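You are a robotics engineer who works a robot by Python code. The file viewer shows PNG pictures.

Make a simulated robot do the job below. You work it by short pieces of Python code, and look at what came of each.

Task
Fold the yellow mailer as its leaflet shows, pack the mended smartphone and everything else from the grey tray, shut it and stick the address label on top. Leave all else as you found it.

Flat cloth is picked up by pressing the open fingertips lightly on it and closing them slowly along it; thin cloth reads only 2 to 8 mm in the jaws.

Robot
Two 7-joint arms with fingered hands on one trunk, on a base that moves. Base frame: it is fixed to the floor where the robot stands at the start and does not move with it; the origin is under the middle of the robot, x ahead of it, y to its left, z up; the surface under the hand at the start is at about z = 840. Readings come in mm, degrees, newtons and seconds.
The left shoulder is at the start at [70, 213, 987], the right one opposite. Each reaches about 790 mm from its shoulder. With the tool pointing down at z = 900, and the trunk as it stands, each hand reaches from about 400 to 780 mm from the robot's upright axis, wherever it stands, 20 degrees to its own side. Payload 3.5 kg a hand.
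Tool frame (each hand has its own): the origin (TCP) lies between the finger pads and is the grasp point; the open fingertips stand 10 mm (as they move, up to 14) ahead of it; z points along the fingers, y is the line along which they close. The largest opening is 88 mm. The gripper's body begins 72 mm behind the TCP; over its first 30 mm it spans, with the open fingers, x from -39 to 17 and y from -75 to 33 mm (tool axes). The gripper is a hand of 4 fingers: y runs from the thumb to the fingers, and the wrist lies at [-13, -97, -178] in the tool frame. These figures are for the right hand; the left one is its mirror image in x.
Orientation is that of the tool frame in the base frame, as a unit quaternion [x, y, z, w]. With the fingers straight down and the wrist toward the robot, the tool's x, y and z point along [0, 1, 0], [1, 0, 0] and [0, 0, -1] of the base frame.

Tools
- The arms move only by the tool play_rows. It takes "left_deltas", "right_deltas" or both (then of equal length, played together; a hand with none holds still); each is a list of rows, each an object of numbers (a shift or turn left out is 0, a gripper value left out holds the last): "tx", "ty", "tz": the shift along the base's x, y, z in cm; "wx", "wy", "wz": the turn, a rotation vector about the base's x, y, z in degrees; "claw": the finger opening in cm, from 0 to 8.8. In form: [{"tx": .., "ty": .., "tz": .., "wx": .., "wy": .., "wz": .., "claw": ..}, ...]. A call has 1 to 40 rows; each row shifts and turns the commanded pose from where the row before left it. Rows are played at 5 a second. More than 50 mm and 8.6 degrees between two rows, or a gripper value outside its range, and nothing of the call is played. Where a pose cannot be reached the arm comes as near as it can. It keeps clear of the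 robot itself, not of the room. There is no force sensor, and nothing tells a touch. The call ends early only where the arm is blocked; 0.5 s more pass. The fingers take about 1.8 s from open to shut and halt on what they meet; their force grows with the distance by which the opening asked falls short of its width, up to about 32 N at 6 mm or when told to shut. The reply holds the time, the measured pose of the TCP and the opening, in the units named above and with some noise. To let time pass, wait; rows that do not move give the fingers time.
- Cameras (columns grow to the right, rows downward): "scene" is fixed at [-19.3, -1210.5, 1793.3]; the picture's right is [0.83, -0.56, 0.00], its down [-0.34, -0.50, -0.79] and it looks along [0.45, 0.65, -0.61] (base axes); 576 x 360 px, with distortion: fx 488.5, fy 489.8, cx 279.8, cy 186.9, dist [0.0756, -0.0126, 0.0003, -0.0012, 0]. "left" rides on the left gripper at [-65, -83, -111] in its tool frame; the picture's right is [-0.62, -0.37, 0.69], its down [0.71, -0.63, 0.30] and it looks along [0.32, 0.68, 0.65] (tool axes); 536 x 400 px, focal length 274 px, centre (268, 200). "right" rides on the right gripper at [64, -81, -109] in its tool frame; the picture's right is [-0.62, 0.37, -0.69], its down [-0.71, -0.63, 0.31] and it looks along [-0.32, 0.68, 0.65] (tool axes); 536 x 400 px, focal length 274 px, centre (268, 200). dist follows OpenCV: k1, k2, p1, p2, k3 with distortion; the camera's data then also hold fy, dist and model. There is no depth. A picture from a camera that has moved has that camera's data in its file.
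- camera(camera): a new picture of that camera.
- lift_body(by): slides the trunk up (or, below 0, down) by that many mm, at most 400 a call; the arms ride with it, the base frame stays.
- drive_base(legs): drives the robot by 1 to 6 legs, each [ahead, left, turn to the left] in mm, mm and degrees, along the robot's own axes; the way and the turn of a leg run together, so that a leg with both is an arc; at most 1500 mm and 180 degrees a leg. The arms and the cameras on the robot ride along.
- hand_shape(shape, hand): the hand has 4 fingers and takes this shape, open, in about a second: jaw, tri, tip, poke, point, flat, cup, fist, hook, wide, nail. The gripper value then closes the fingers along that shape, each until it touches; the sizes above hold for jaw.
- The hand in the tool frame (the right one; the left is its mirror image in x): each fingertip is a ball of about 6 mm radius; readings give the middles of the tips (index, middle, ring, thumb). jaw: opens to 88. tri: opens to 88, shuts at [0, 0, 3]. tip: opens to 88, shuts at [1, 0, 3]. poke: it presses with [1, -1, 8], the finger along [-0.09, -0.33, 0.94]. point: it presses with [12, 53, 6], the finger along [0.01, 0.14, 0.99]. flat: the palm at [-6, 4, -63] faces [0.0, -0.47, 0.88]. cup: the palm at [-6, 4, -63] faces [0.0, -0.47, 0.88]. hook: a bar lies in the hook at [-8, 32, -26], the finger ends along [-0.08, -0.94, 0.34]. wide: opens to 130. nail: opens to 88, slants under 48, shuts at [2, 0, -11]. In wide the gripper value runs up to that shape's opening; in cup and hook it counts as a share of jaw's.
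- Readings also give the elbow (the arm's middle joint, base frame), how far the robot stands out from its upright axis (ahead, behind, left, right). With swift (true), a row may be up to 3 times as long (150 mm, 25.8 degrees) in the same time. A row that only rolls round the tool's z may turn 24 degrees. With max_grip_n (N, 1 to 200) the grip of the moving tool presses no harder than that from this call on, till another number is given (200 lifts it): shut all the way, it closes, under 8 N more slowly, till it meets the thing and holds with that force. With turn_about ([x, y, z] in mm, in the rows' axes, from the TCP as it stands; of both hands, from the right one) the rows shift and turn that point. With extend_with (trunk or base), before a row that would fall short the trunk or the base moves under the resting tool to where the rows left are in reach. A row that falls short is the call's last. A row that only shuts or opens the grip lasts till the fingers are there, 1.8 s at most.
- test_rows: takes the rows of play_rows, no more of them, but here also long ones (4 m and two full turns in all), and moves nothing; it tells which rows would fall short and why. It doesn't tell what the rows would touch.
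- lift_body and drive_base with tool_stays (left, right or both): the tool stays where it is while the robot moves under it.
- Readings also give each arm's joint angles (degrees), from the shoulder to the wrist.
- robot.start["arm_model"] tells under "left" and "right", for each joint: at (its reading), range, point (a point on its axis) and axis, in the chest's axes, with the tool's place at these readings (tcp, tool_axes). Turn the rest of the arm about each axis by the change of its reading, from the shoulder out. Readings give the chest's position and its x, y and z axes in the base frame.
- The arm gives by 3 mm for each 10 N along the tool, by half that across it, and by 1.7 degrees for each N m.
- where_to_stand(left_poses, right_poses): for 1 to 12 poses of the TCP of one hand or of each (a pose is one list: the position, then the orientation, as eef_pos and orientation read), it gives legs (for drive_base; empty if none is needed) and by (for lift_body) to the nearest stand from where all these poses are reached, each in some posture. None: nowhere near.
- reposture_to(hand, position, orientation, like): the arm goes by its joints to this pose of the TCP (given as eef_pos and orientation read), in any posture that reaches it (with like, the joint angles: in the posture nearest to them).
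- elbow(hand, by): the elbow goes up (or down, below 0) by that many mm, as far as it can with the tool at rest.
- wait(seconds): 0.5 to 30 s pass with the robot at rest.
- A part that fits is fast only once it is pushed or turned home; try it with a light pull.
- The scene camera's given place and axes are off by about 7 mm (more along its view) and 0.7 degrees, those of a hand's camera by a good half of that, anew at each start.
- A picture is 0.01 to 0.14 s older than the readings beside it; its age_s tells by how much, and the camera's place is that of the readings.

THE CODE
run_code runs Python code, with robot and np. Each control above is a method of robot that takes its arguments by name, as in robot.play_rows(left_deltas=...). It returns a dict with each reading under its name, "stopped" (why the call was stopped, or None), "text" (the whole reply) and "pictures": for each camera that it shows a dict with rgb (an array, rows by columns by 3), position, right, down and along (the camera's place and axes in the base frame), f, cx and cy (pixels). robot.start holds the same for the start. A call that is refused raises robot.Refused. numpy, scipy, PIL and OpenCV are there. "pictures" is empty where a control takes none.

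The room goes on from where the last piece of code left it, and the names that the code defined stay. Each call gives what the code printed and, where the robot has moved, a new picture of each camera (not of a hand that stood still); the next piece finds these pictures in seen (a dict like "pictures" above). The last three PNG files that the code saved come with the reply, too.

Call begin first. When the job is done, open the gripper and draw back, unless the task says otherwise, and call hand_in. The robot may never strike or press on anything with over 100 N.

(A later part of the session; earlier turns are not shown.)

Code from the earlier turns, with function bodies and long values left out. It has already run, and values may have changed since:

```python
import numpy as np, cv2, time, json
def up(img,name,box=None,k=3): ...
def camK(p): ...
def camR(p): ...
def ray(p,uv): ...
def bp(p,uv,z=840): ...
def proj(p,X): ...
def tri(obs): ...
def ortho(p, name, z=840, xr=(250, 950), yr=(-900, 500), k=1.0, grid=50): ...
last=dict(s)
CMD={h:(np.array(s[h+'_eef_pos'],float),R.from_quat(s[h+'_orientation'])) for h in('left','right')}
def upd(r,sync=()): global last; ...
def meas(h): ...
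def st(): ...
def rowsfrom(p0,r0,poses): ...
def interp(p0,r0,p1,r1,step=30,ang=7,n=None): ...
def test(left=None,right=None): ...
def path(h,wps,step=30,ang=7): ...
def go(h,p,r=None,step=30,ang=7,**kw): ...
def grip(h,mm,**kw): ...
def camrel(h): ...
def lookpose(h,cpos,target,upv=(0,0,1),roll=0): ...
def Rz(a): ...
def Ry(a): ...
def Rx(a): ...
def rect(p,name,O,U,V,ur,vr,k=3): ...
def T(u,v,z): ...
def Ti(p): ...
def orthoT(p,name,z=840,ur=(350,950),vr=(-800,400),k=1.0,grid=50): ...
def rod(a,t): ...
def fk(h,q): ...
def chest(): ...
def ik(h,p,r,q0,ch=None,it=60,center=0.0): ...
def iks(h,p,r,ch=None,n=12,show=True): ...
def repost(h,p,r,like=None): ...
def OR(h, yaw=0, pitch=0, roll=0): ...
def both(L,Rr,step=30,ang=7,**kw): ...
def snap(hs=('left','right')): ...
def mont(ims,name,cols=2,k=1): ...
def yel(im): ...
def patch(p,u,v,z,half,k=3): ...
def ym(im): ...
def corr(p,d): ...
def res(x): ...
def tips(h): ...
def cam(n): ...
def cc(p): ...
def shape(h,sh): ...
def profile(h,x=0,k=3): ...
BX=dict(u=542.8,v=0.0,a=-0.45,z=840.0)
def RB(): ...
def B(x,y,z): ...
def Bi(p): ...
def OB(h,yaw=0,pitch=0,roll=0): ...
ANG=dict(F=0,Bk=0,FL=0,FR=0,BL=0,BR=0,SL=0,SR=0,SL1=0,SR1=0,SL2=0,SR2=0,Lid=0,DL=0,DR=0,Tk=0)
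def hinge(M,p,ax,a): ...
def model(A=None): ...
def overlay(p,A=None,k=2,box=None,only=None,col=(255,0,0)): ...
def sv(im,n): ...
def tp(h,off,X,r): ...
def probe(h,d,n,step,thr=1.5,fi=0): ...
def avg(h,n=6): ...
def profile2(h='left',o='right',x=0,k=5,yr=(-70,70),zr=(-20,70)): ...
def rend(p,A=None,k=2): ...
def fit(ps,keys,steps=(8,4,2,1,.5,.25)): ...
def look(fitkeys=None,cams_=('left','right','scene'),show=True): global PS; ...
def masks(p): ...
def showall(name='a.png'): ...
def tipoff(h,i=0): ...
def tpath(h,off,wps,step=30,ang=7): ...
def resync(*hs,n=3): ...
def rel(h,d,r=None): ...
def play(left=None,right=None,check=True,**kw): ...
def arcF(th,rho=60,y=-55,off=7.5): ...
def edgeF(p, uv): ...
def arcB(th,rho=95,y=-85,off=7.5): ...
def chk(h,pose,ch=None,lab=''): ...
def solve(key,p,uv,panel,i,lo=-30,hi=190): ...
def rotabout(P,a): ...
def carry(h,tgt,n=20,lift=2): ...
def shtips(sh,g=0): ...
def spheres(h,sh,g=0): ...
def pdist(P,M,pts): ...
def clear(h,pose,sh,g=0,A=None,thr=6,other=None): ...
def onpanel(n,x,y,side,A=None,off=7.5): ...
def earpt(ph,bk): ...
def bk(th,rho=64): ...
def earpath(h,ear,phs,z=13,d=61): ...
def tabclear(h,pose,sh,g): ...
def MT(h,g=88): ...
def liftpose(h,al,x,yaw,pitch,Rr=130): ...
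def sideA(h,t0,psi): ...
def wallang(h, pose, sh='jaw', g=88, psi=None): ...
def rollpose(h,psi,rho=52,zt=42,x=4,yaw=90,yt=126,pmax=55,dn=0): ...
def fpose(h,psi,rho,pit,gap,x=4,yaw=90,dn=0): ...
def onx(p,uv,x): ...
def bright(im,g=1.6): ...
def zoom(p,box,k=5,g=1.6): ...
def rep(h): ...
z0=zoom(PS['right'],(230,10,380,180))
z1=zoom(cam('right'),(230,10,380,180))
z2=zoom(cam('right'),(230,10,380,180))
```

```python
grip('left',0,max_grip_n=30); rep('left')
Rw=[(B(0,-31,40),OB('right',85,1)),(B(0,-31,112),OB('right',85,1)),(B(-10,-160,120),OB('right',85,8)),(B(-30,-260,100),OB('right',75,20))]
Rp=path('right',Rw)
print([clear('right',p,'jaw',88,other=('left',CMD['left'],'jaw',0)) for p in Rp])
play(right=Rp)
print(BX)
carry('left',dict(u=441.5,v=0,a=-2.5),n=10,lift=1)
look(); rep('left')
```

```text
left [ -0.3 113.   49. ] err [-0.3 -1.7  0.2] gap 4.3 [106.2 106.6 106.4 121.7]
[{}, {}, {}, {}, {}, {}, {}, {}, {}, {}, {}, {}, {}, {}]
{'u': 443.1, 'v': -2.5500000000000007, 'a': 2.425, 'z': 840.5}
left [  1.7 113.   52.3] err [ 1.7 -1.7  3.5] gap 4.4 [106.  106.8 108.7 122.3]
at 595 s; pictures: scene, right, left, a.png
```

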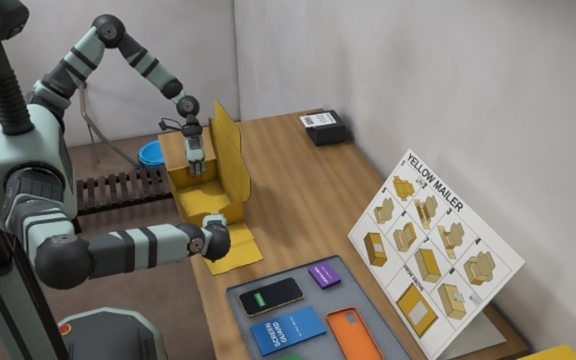

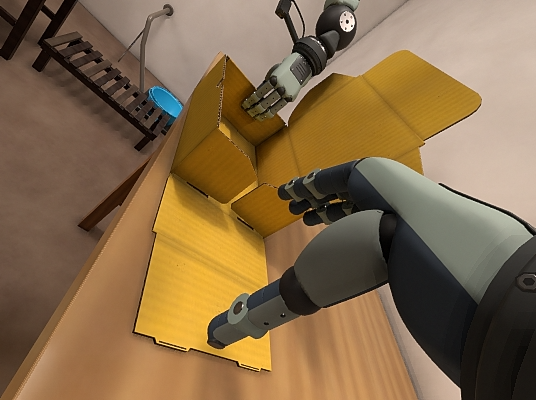

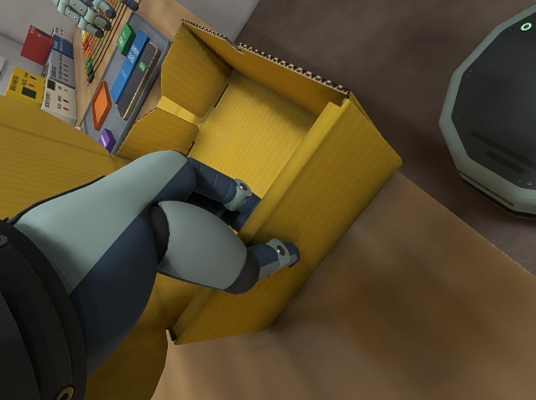

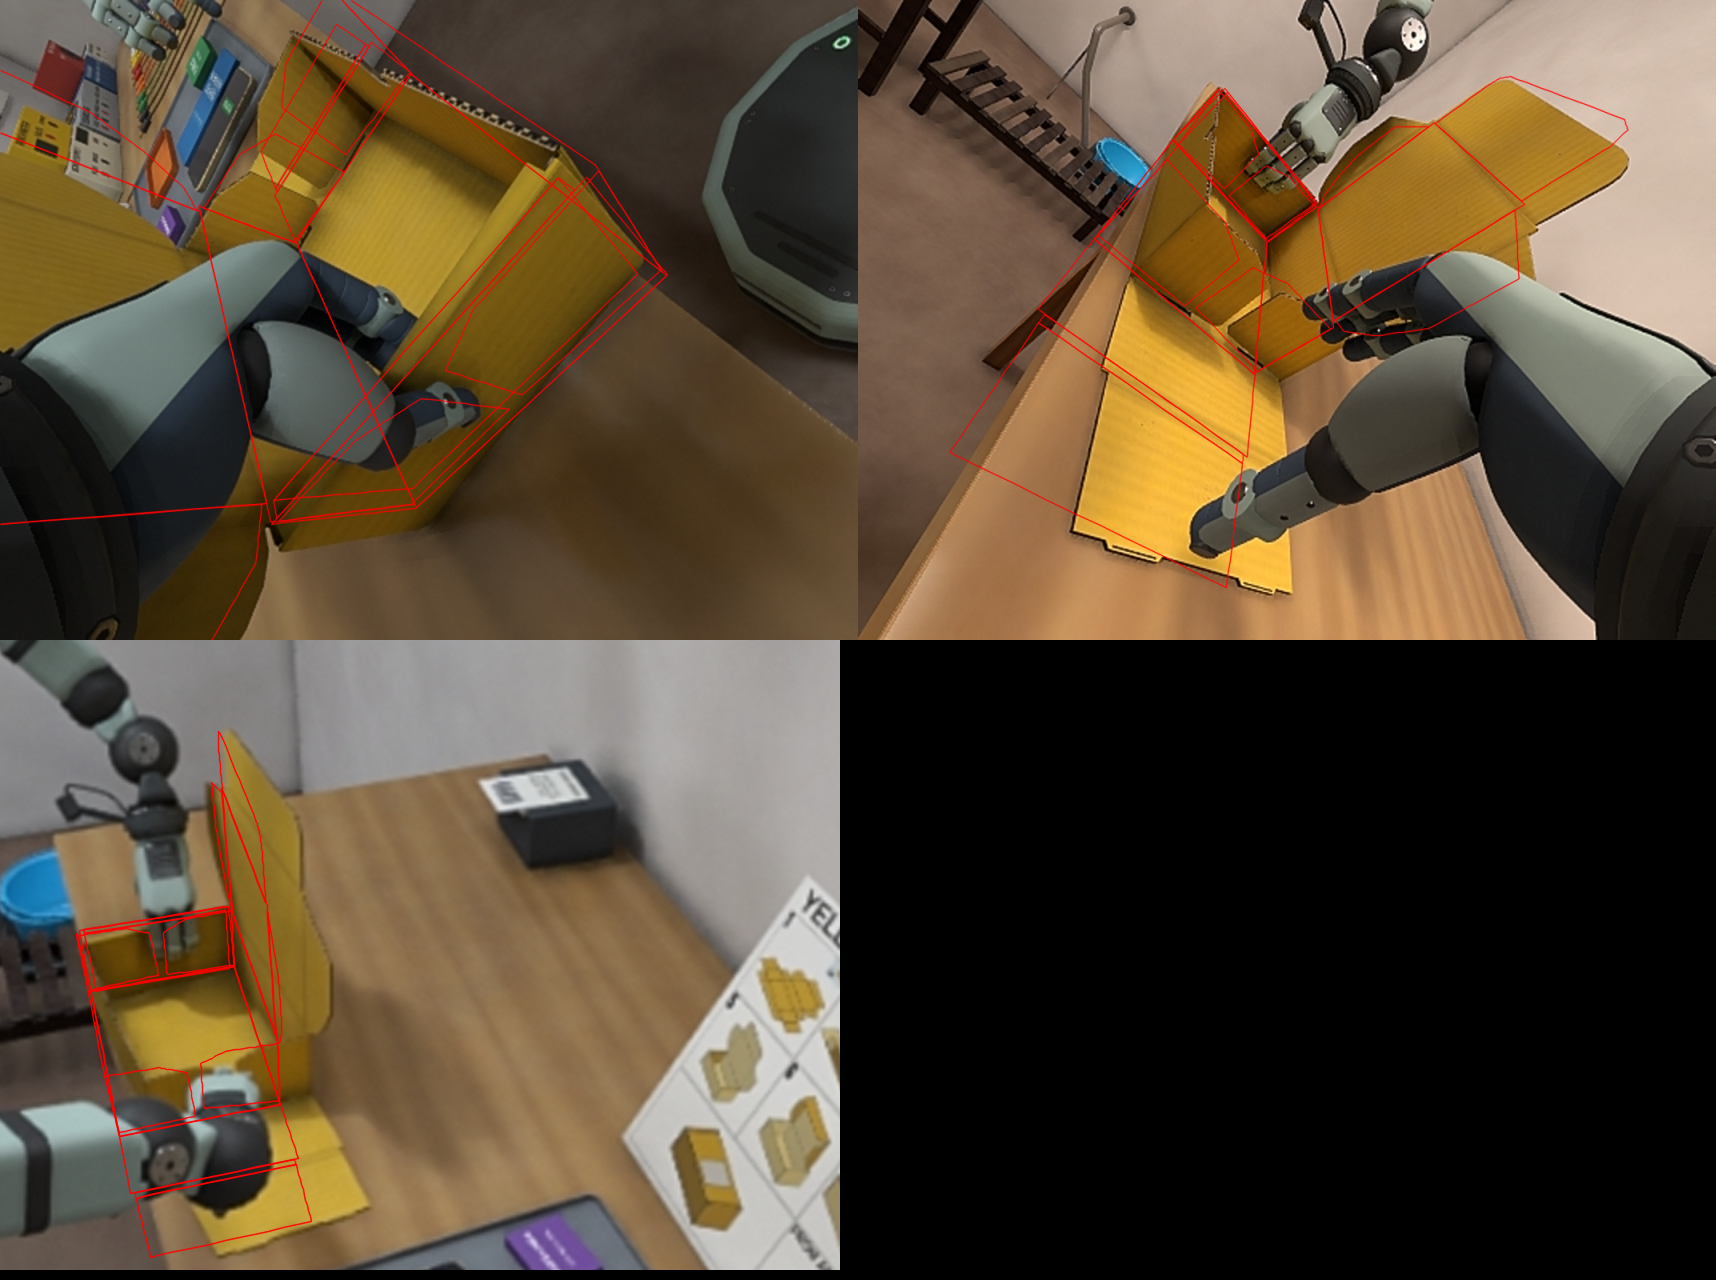

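```python
def fitbox(obs):
    # obs: list of (pic,uv,box xyz); fits u,v,a
    from scipy.optimize import least_squares
    b0=dict(BX)
    def res(x):
        BX.update(u=x[0],v=x[1],a=x[2]);return np.concatenate([proj(p,B(*q))[0]-np.array(uv) for p,uv,q in obs])
    o=least_squares(res,[b0['u'],b0['v'],b0['a']]);r=res(o.x);BX.update({k:float(BX[k]) for k in 'uva'});print({k:round(v,1) for k,v in BX.items()},r)
fitbox([(PS['right'],(134.5,331),(-71,-279,3)),(PS['right'],(271,370),(71,-279,3)),(PS['right'],(153,231),(-77.5,-197,3)),(PS['left'],(401,165),(-78,119,1)),(PS['left'],(271,329),(78,119,1))])
carry('left',dict(u=441,v=0,a=-3),n=10,lift=1)
look(); rep('left')
```

```text
{'u': 457.8, 'v': 0.2, 'a': 5.2, 'z': 840.5} [-0.2  0.7  0.7  1.7  1.  -0.7  3.7 -1.7 -4.7  1.6]
left [  1.  112.7  52.4] err [ 1.8 -2.3  3.6] gap 4.2 [105.3 106.6 105.4 122.2]
at 597 s; pictures: scene, left, a.png
```

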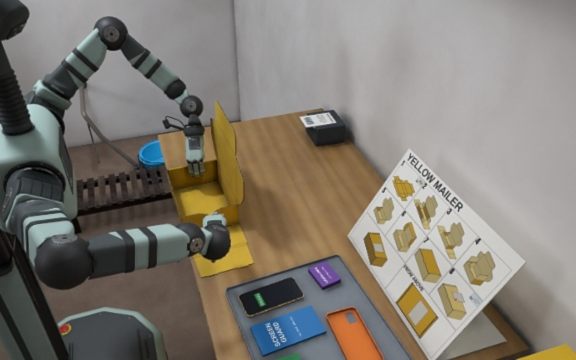

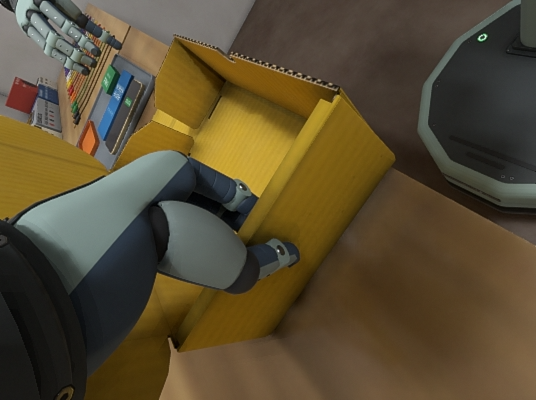

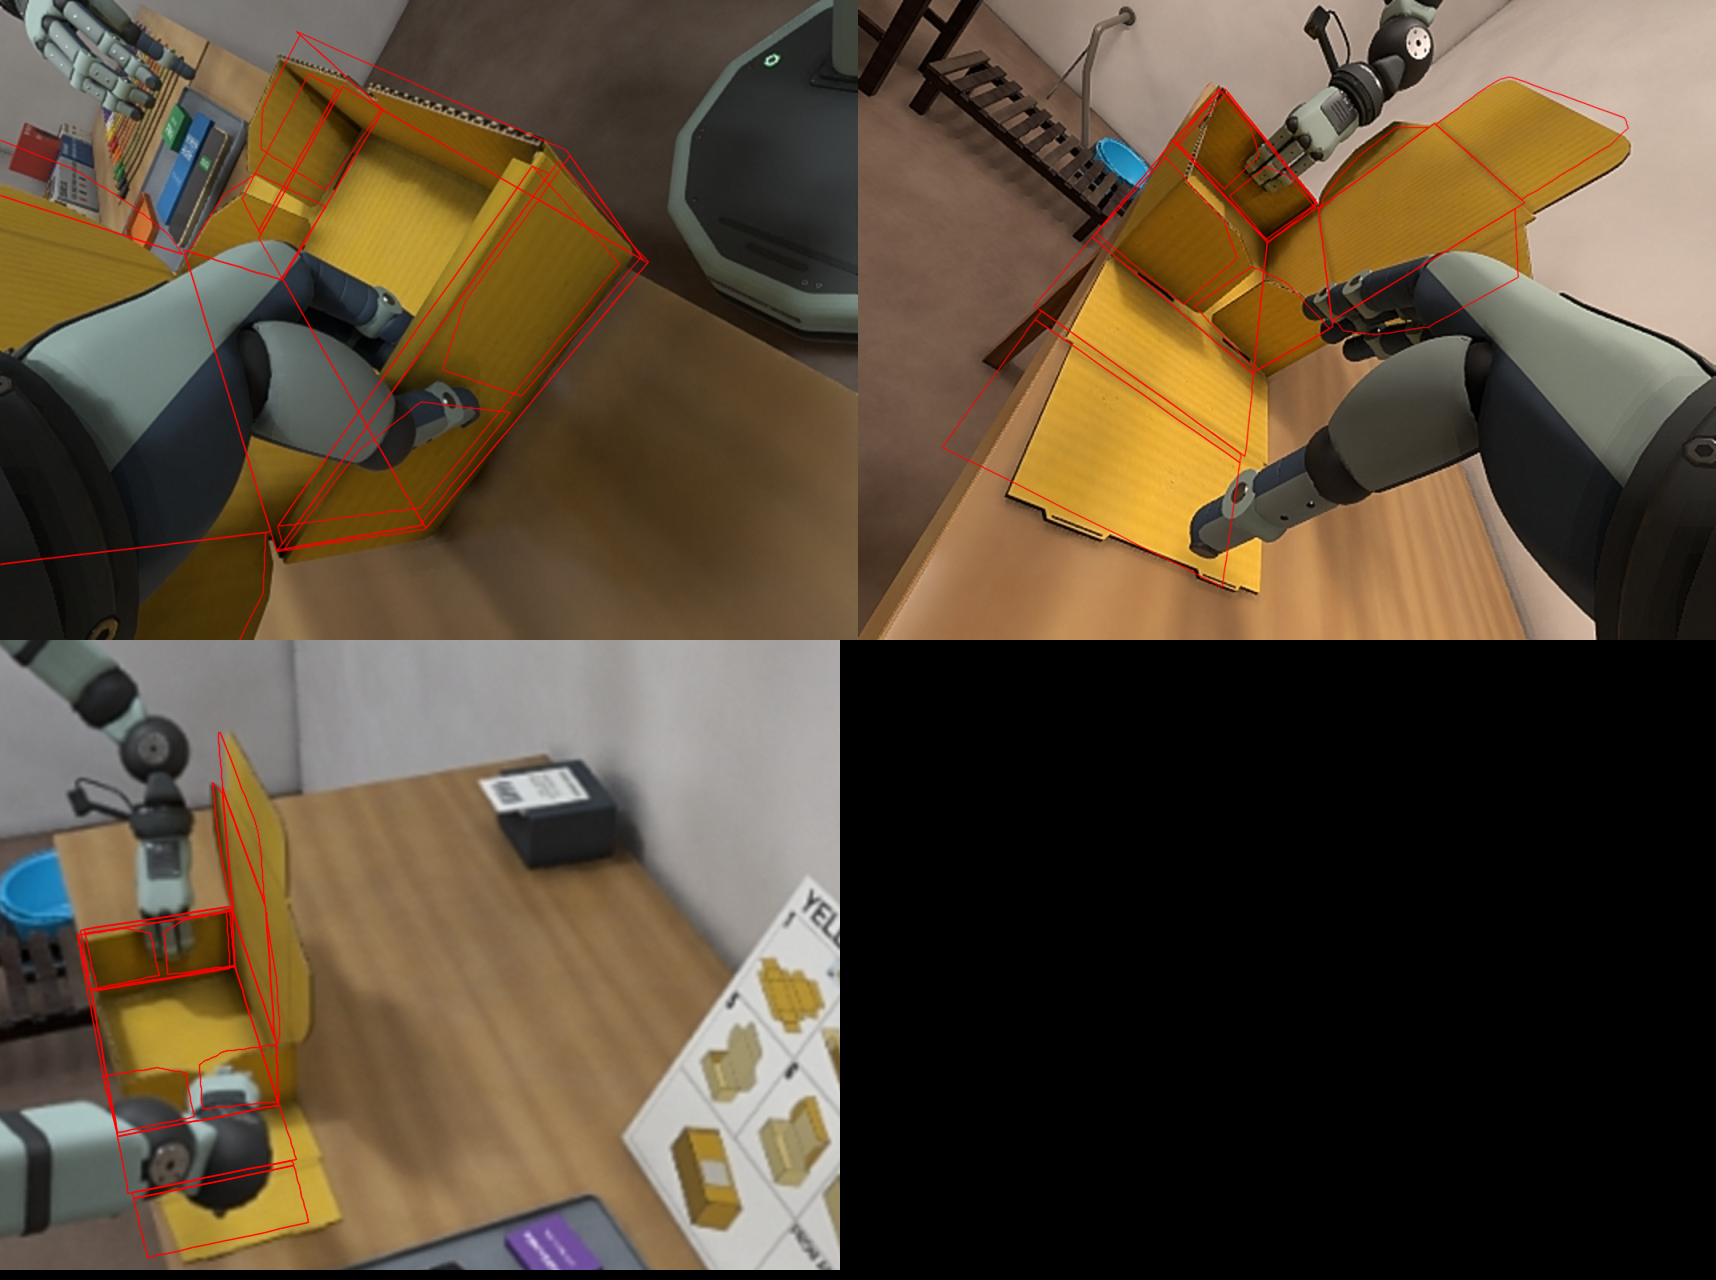

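```python
fitbox([(PS['right'],(93.5,308),(-71,-279,3)),(PS['right'],(251,369),(71,-279,3)),(PS['right'],(128,208),(-77.5,-197,3)),(PS['left'],(395,161),(-78,119,1)),(PS['left'],(275,335),(78,119,1))])
grip('right',0)
W=path('right',[(B(60,-245,70),OB('right',85,15)),(B(100,-240,30),OB('right',85,10)),(B(100,-240,10.5),OB('right',85,10))])
print([clear('right',p,'jaw',0) for p in W])
play(right=W)
print(Bi(tips('right')))
look()
```

```text
{'u': 448.6, 'v': -0.4, 'a': 0.9, 'z': 840.5} [-1.4 -0.2 -0.7  2.1  2.8  2.5  5.  -1.9 -4.5  1.8]
[{}, {}, {}, {}, {}, {}, {'table:tip0': 3, 'table:tip1': 3, 'table:tip3': 1}]
[[  95.1 -239.6    8.2]
 [ 110.4 -237.6    8. ]
 [ 123.6 -238.8   10.7]
 [ 101.6 -236.7    9.1]]
at 603 s; pictures: scene, right, a.png
```

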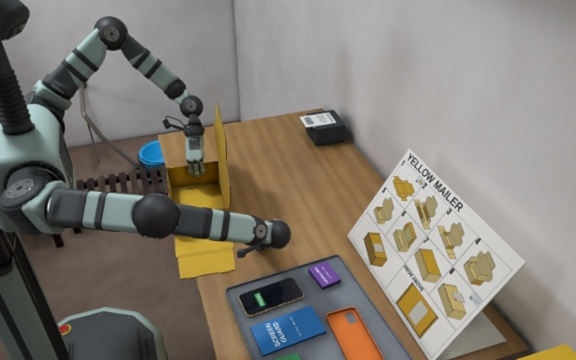

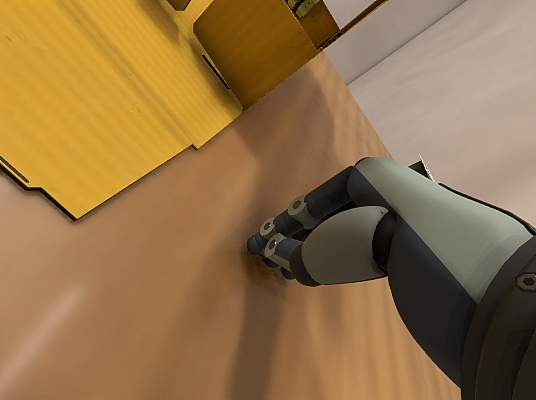

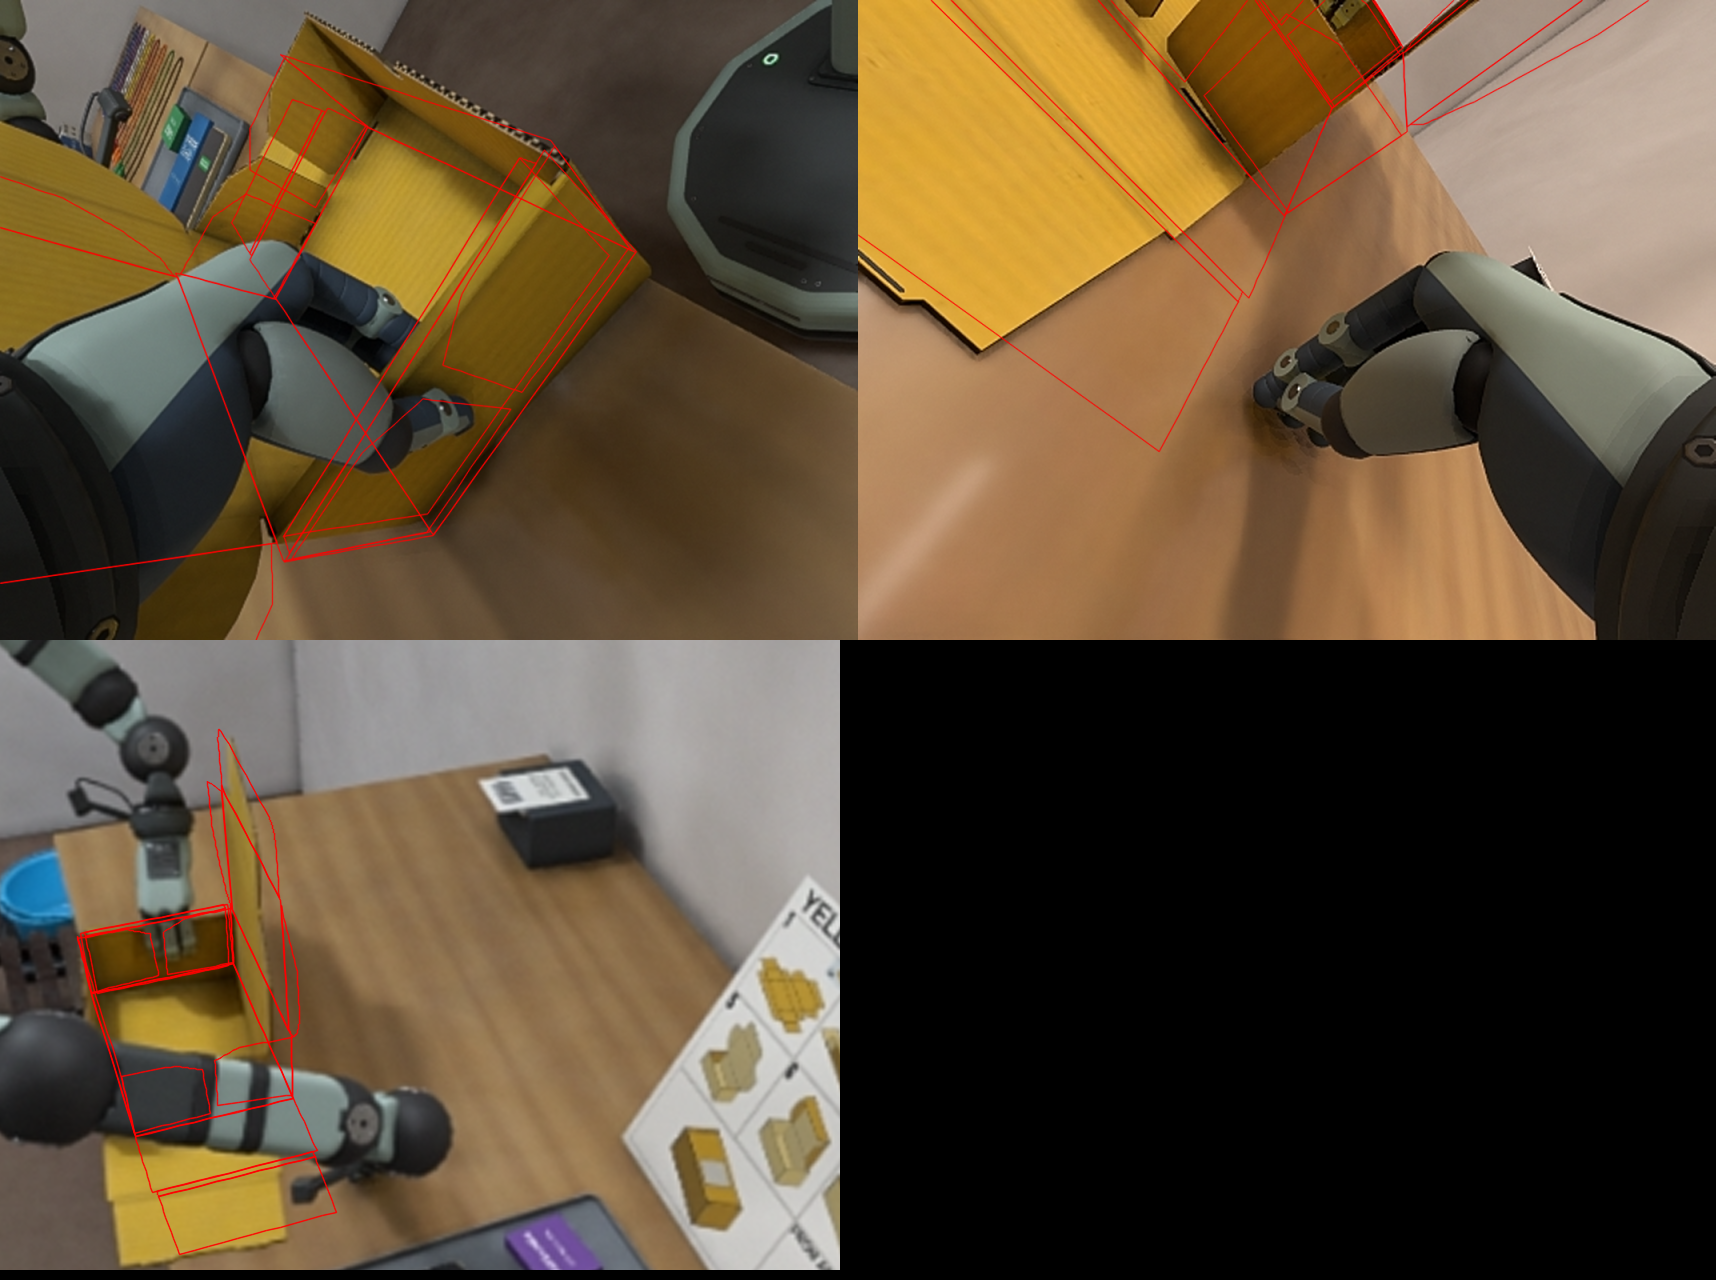

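```python
fitbox([(PS['right'],(76,219),(71,-279,3)),(PS['right'],(197,147),(77.5,-197,3)),(PS['left'],(406,168),(-78,119,1)),(PS['left'],(268,331),(78,119,1)),(PS['scene'],(140+119/3,70+(1266-640)/3),(-71,-281,1))])
play(right=path('right',[rel('right',[10,0,70])]))
grip('left',35)
look(); rep('left')
```

```text
{'u': 435.5, 'v': 0.9, 'a': -6.7, 'z': 840.5} [ 0.2  0.9  0.4  0.9  5.3  1.5 -5.1 -3.9 -0.4 -1.9]
left [ -0.5 113.   52. ] err [ 2.2 -1.3  3.2] gap 36.5 [ 90.1  88.3  88.5 137.9]
at 605 s; pictures: scene, right, left, a.png
```

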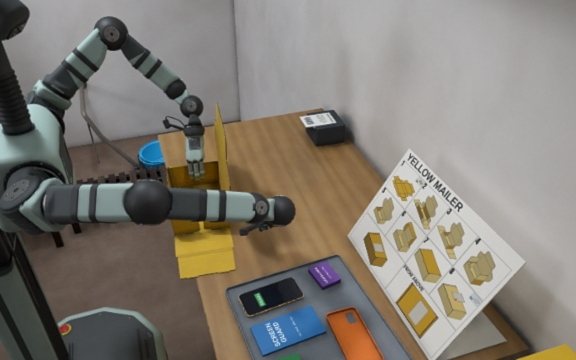

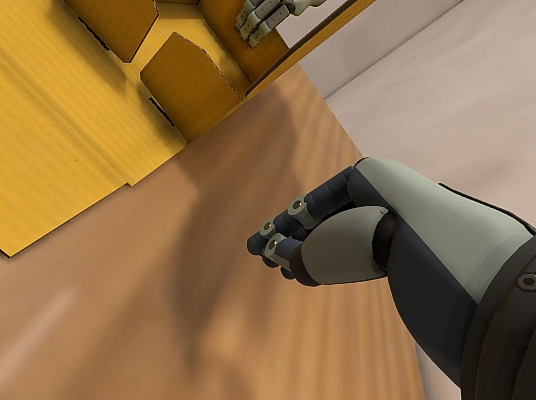

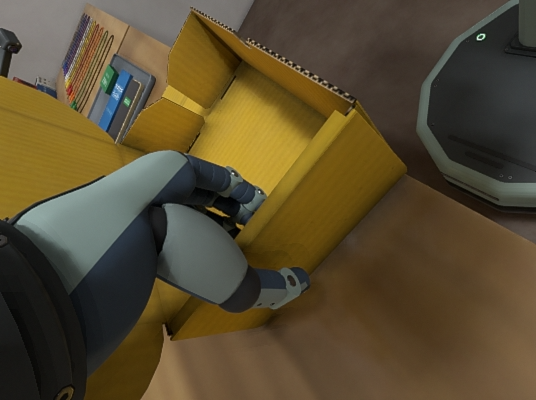

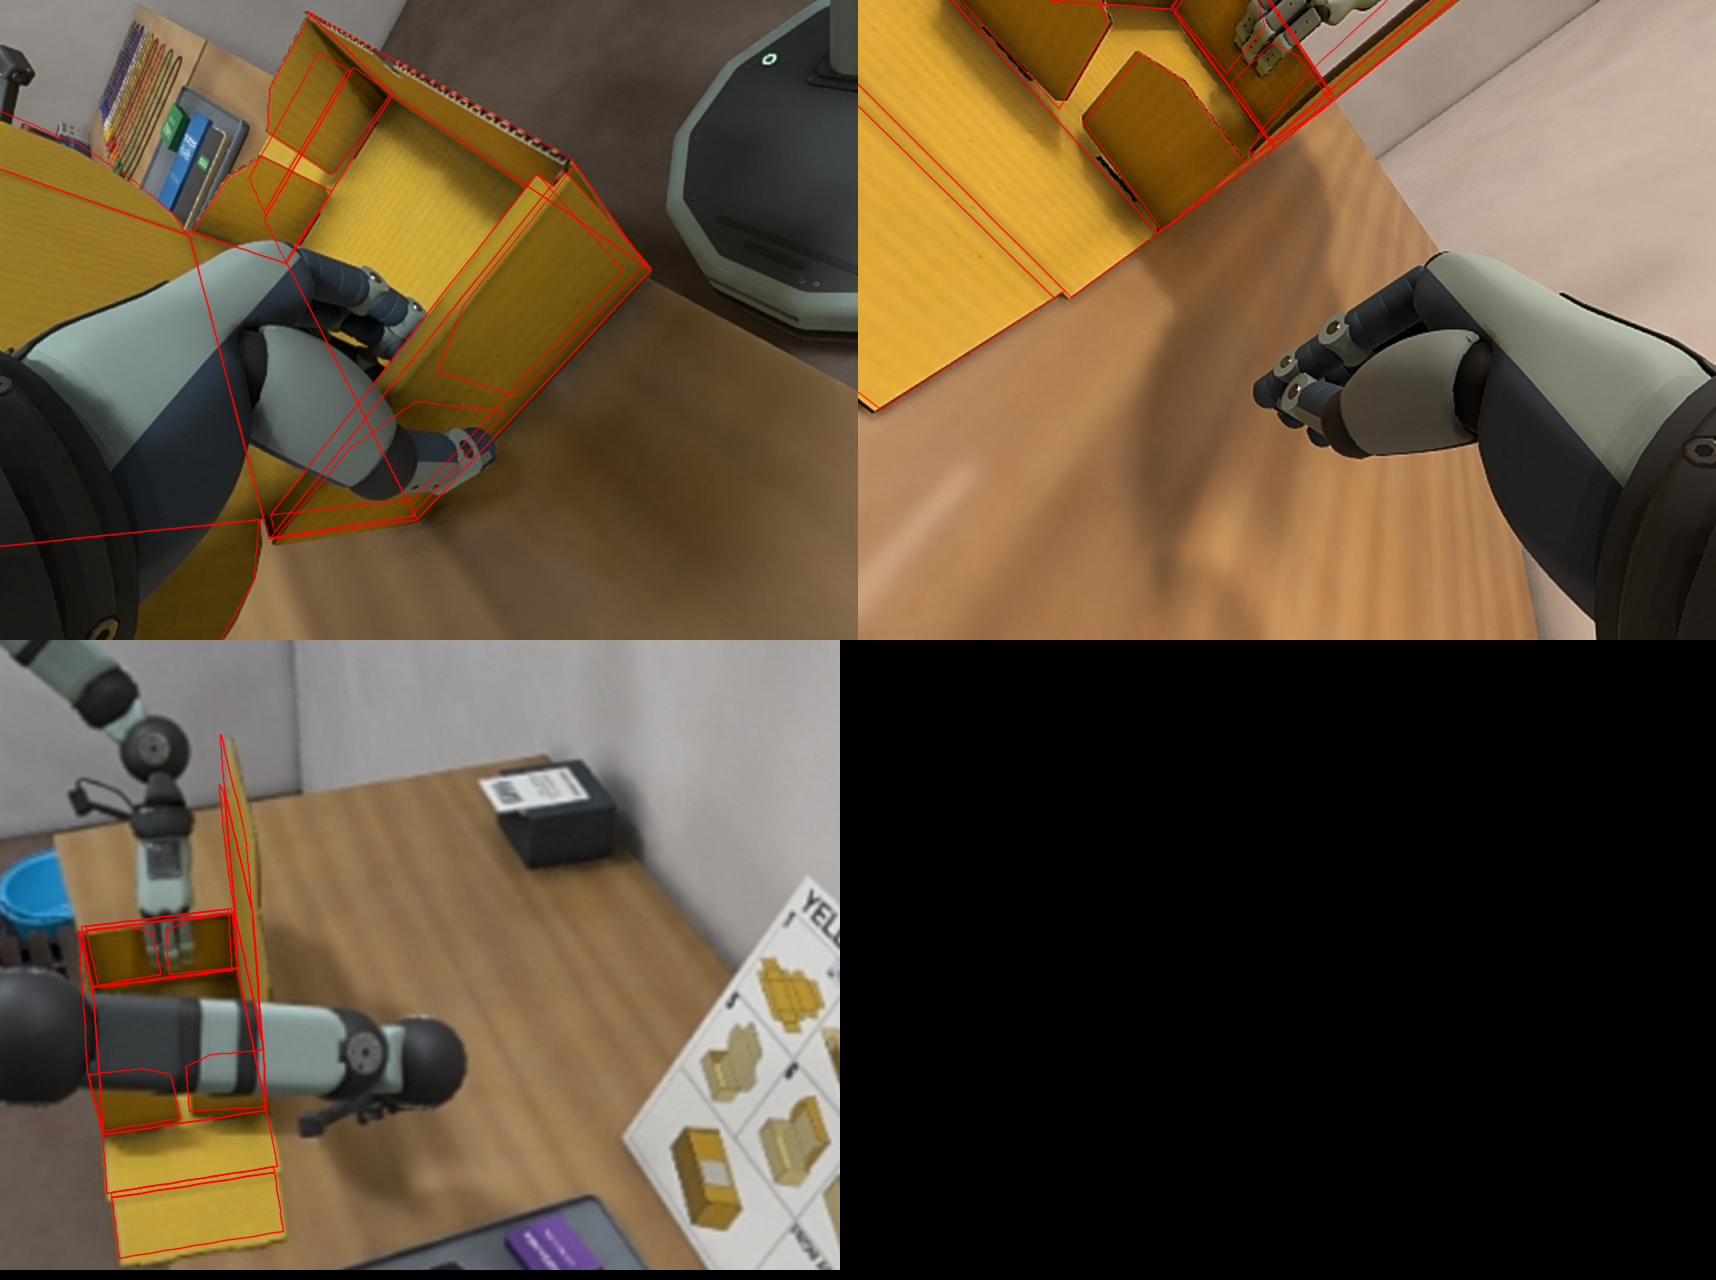

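```python
resync('left',n=2)
Lp=path('left',[rel('left',[0,0,65]),(B(0,31,115),OB('left',85,1))])
play(left=Lp); grip('left',88,max_grip_n=200)
Lp=path('left',[(B(0,31,20),OB('left',85,1))]); print([clear('left',p,'jaw',88,thr=10) for p in Lp])
play(left=Lp); go('left',B(0,31,5),step=5); rep('left')
oth=('left',CMD['left'],'jaw',88)
RWl=[(-11,-105,25,55),(-11,-58,25,55),(-3,-58,25,55),(5,-58,25,55),(10,-56,25,55),(16,-52,25,55),(25,-48,27,55),(35,-45,30,55),(45,-45,35,55),(53,-38,45,55),(60,-28,57,55),(68,-15,70,55),(76,-3,80,55),(85,5,88,55),(93,8,90,55)]
for w in RWl:
    ps=liftpose('right',*w);wa=wallang('right',ps)
    print(w,tabclear('right',ps,'jaw',88),wa)
pre=[(B(20,-290,90),OB('right',70,20)),(B(-60,-300,70),OB('right',60,30)),(B(-170,-300,50),OB('right',40,45)),liftpose('right',8,-125,25,55)]
for ps in path('right',pre+[liftpose('right',*RWl[0])]): print(np.round(Bi(ps[0])),tabclear('right',ps,'jaw',88),clear('right',ps,'jaw',88))
print(test(right=pre+[liftpose('right',*w) for w in RWl]))
```

```text
resync left [ 1.6 -2.1  3.2] 0.13
[{}, {}, {}, {'base:tip0': 9, 'base:tip1': 9, 'base:tip3': 8}]
left [-0.9 29.7 10.6] err [-0.9 -1.3  5.6] gap 79.9 [-20.5 -18.8 -19.7  80.8]
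(-11, -105, 25, 55) ('tip2', np.float64(63.9)) None
(-11, -58, 25, 55) ('tip2', np.float64(17.2)) (0, 'f2', [-75.0, -269.0, -5.0])
(-3, -58, 25, 55) ('tip2', np.float64(17.5)) (4, 'f2', [-75.0, -271.0, 13.0])
(5, -58, 25, 55) ('tip2', np.float64(22.2)) (10, 'f2', [-75.0, -271.0, 31.0])
(10, -56, 25, 55) ('tip2', np.float64(28.4)) (14, 'f1', [-76.0, -256.0, 41.0])
(16, -52, 25, 55) ('tip1', np.float64(37.1)) (18, 'f0', [-73.0, -237.0, 47.0])
(25, -48, 27, 55) ('tip1', np.float64(53.5)) (26, 'f0', [-69.0, -231.0, 66.0])
(35, -45, 30, 55) ('tip3', np.float64(60.4)) (34, 'f0', [-59.0, -216.0, 81.0])
(45, -45, 35, 55) ('tip3', np.float64(58.5)) (42, 'tip0', [-53.0, -198.0, 94.0])
(53, -38, 45, 55) ('tip3', np.float64(50.2)) (50, 'tip0', [-48.0, -186.0, 106.0])
(60, -28, 57, 55) ('tip3', np.float64(40.3)) (56, 'tip0', [-40.0, -175.0, 115.0])
(68, -15, 70, 55) ('tip3', np.float64(36.3)) (62, 'tip0', [-28.0, -162.0, 123.0])
(76, -3, 80, 55) ('tip3', np.float64(41.3)) (68, 'tip0', [-17.0, -147.0, 128.0])
(85, 5, 88, 55) ('tip3', np.float64(44.7)) (76, 'tip0', [-9.0, -129.0, 132.0])
(93, 8, 90, 55) ('tip3', np.float64(45.0)) (84, 'tip1', [8.0, -111.0, 132.0])
[ 127. -237.   82.] ('tip3', np.float64(64.6)) {}
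[ 100. -251.   84.] ('tip3', np.float64(64.8)) {}
[  74. -264.   86.] ('tip3', np.float64(65.0)) {}
[  47. -277.   88.] ('tip3', np.float64(65.2)) {}
[  20. -290.   90.] ('tip3', np.float64(65.5)) {}
[  -7. -293.   83.] ('tip3', np.float64(56.2)) {}
[ -33. -297.   77.] ('tip3', np.float64(55.0)) {}
[ -60. -300.   70.] ('tip3', np.float64(67.0)) {}
[ -88. -300.   65.] ('tip3', np.float64(88.3)) {}
[-115. -300.   60.] ('tip2', np.float64(95.5)) {}
[-142. -300.   55.] ('tip2', np.float64(108.4)) {}
[-170. -300.   50.] ('tip2', np.float64(126.4)) {}
[-166. -284.   27.] ('tip2', np.float64(110.5)) {}
[-161. -268.    4.] ('tip2', np.float64(96.8)) {}
[-157. -252.  -19.] ('tip2', np.float64(86.6)) {}
[-147. -251.  -41.] ('tip2', np.float64(73.9)) {}
[-137. -251.  -62.] ('tip2', np.float64(63.9)) {}
every row is in reach
right fingertips at the last pose, as now bent (base frame): [[363.0, -241.0, 931.0], [377.0, -245.0, 933.0], [389.0, -251.0, 935.0], [369.0, -243.0, 935.0]]
at 617 s; pictures: scene, left
```

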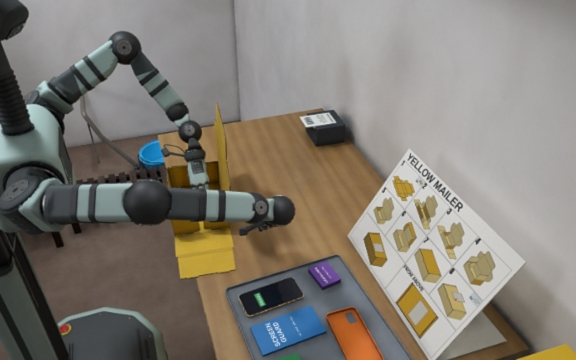

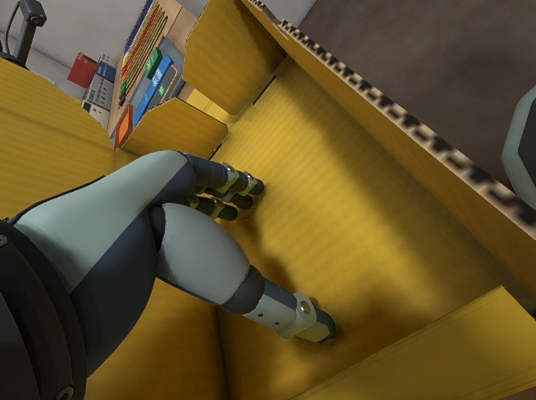

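```python
RWl[0]=(-15,-105,25,55);RWl[1]=(-15,-60,25,55);RWl[2]=(-3,-60,25,55);RWl[3]=(5,-60,25,55)
P0=path('right',pre+[liftpose('right',*RWl[0])]); P0[0]=P0[0]+(88,)
play(right=P0,max_grip_n=200)
play(right=path('right',[liftpose('right',*RWl[1])],step=15))
print(Bi(tips('right')))
play(right=path('right',[liftpose('right',*w) for w in RWl[2:7]],step=9))
ANG.update(sideA('right',26,17))
look(); st()
```

```text
[[ -65.9 -231.6  -31.5]
 [ -58.  -243.2  -30.8]
 [ -54.6 -257.   -28.3]
 [-116.  -260.3 -111.9]]
left [431.8 -84.3 851.3] err [-0.6 -1.3  5.8] 0.6 gap 77.0 jaw q [124.0, 10.2, 20.6, 102.8, -17.1, -21.4, -81.6] elb [372.8, 168.7, 1248.7]
right [ 255.5 -307.1  858.8] err [-1.8 -0.   0.6] 0.2 gap 87.8 jaw q [119.1, 120.4, -6.7, 137.6, -37.5, -12.8, -148.8] elb [-176.5, -431.4, 1010.2]
t 628.0 base [-7.4, 5.2, -15.1] chest [-8.3, 5.9, 1112.3]
at 628 s; pictures: scene, right, left, a.png
```

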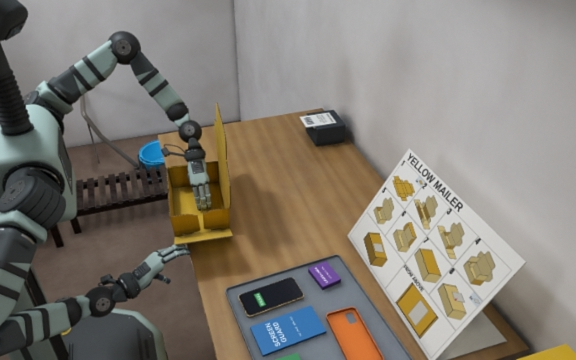

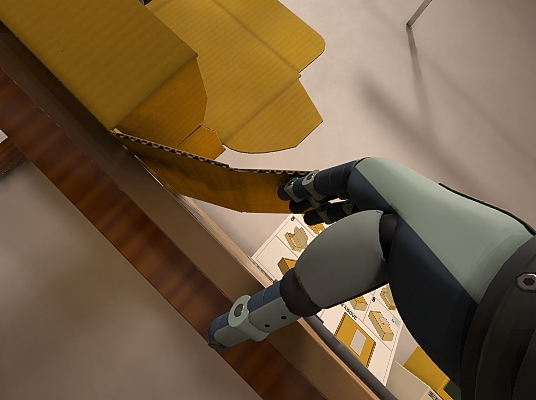

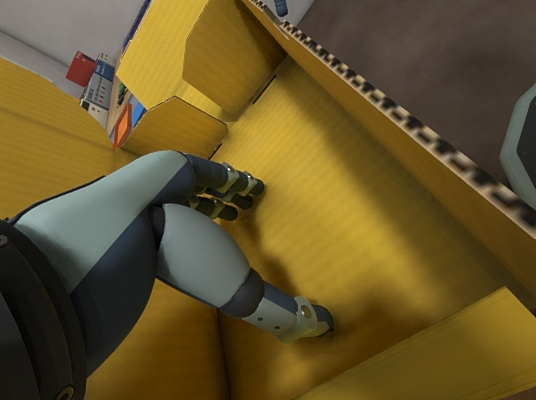

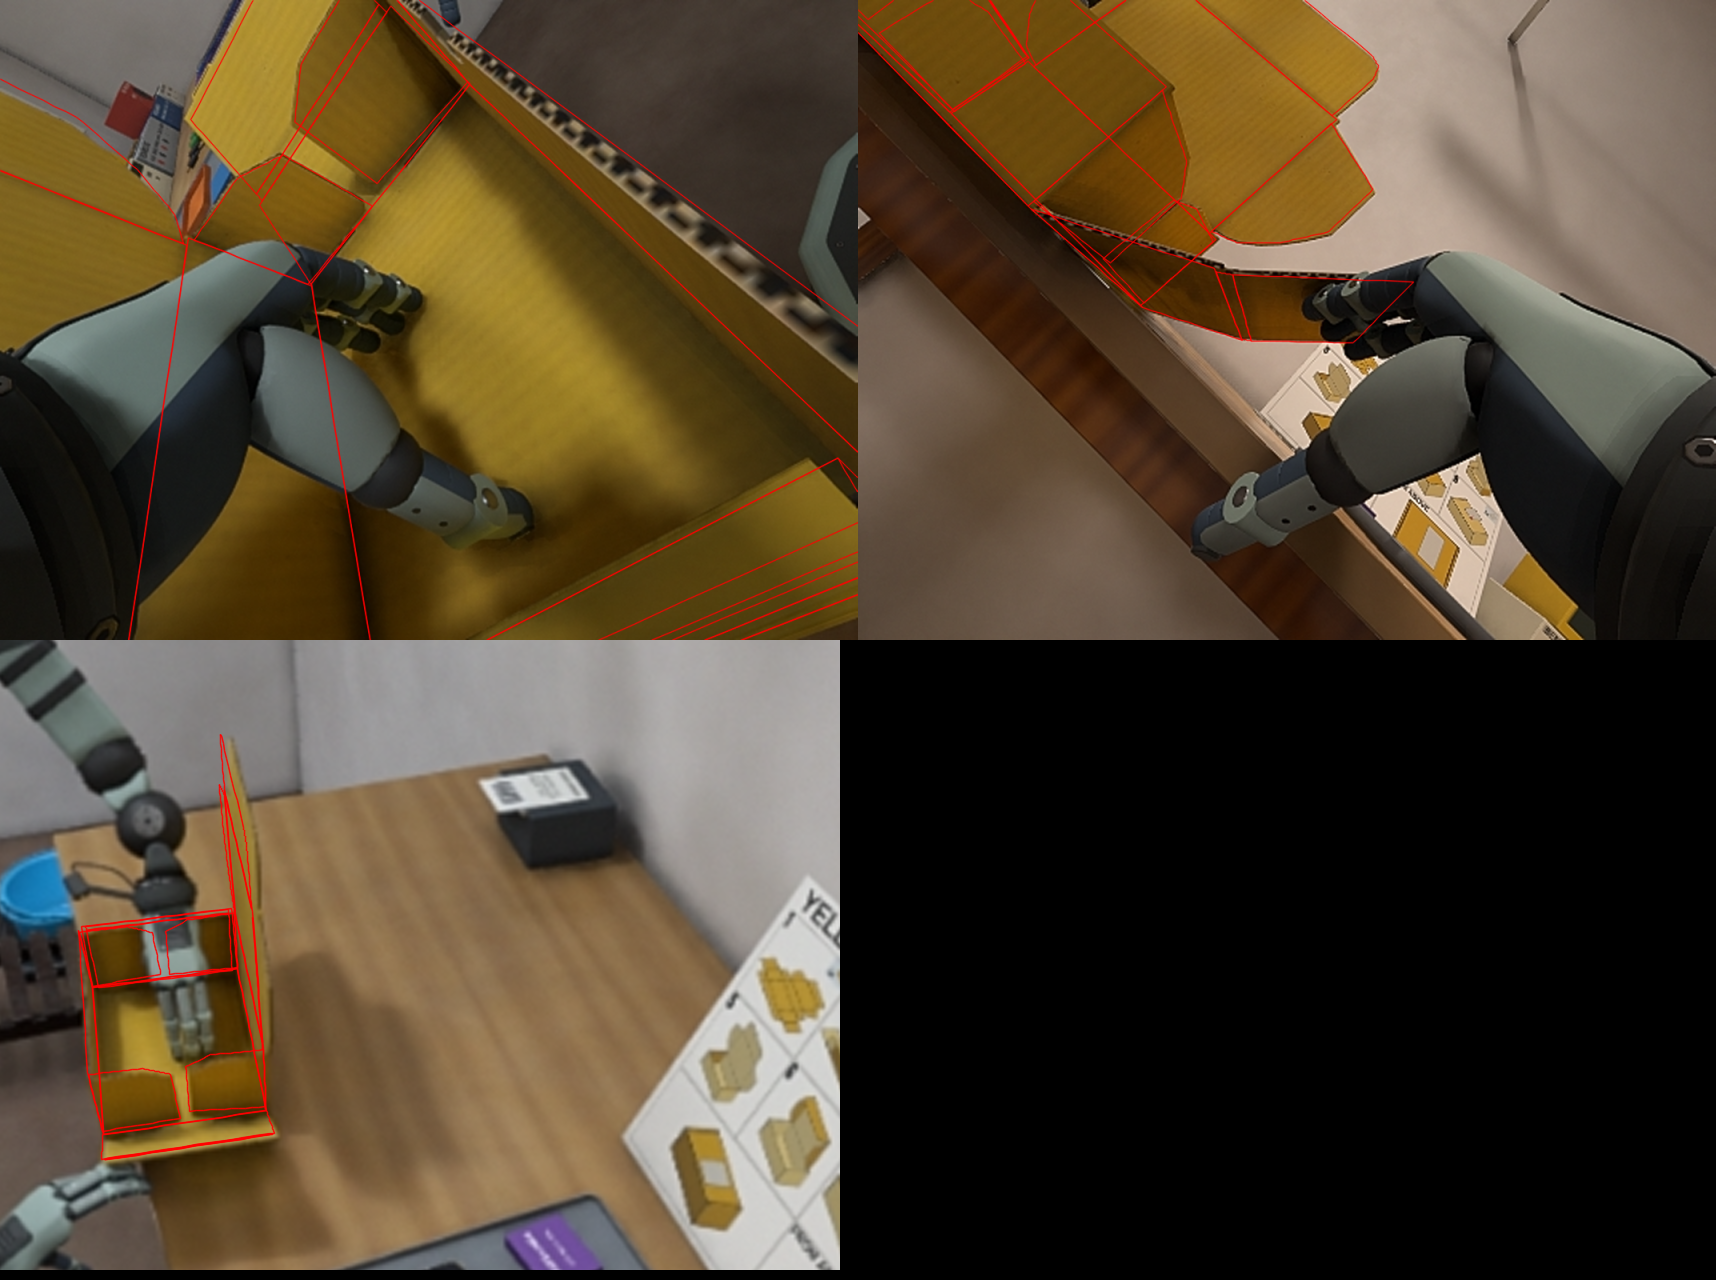

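```python
play(right=path('right',[liftpose('right',*w) for w in RWl[7:14]],step=12,ang=5))
print(Bi(tips('right')))
W1=path('right',[liftpose('right',*RWl[14]),fpose('right',38,50,55,88,dn=1),fpose('right',48,50,55,88,dn=1),fpose('right',58,50,54,88,dn=1)],step=8)
W2=[rollpose('right',*w,yt=131,dn=1)[0] for w in [(64,50,40),(72,50,42),(81,50,43),(90,50,44)]]
print([round(w[2],1) for w in W2])
play(right=W1+W2)
ANG.update(sideA('right',90,88))
look(); st(); print(Bi(tips('right')))
```

```text
[[  -8.4 -130.7  130.8]
 [   4.7 -129.5  131.9]
 [  19.4 -132.2  134. ]
 [  -5.8 -188.2   50.6]]
[np.float64(83.6), np.float64(79.8), np.float64(76.3), np.float64(72.4)]
left [431.9 -84.6 851.5] err [-0.5 -1.6  6. ] 0.6 gap 76.4 jaw q [124.0, 10.2, 20.6, 102.9, -17.3, -21.4, -81.7] elb [373.9, 169.8, 1249.0]
right [ 385.1 -204.1  912.7] err [ 0.7 -0.6  0.9] 0.4 gap 78.0 jaw q [114.2, 55.2, 32.5, 111.4, -19.6, -32.5, -100.5] elb [114.3, -491.1, 1164.3]
t 638.1 base [-7.4, 5.2, -15.1] chest [-8.1, 5.5, 1112.3]
[[  -3.9  -63.5   91.9]
 [   9.5  -62.8   94. ]
 [  23.4  -67.6   95.7]
 [   1.1 -126.6   45.9]]
at 638 s; pictures: scene, right, a.png
```

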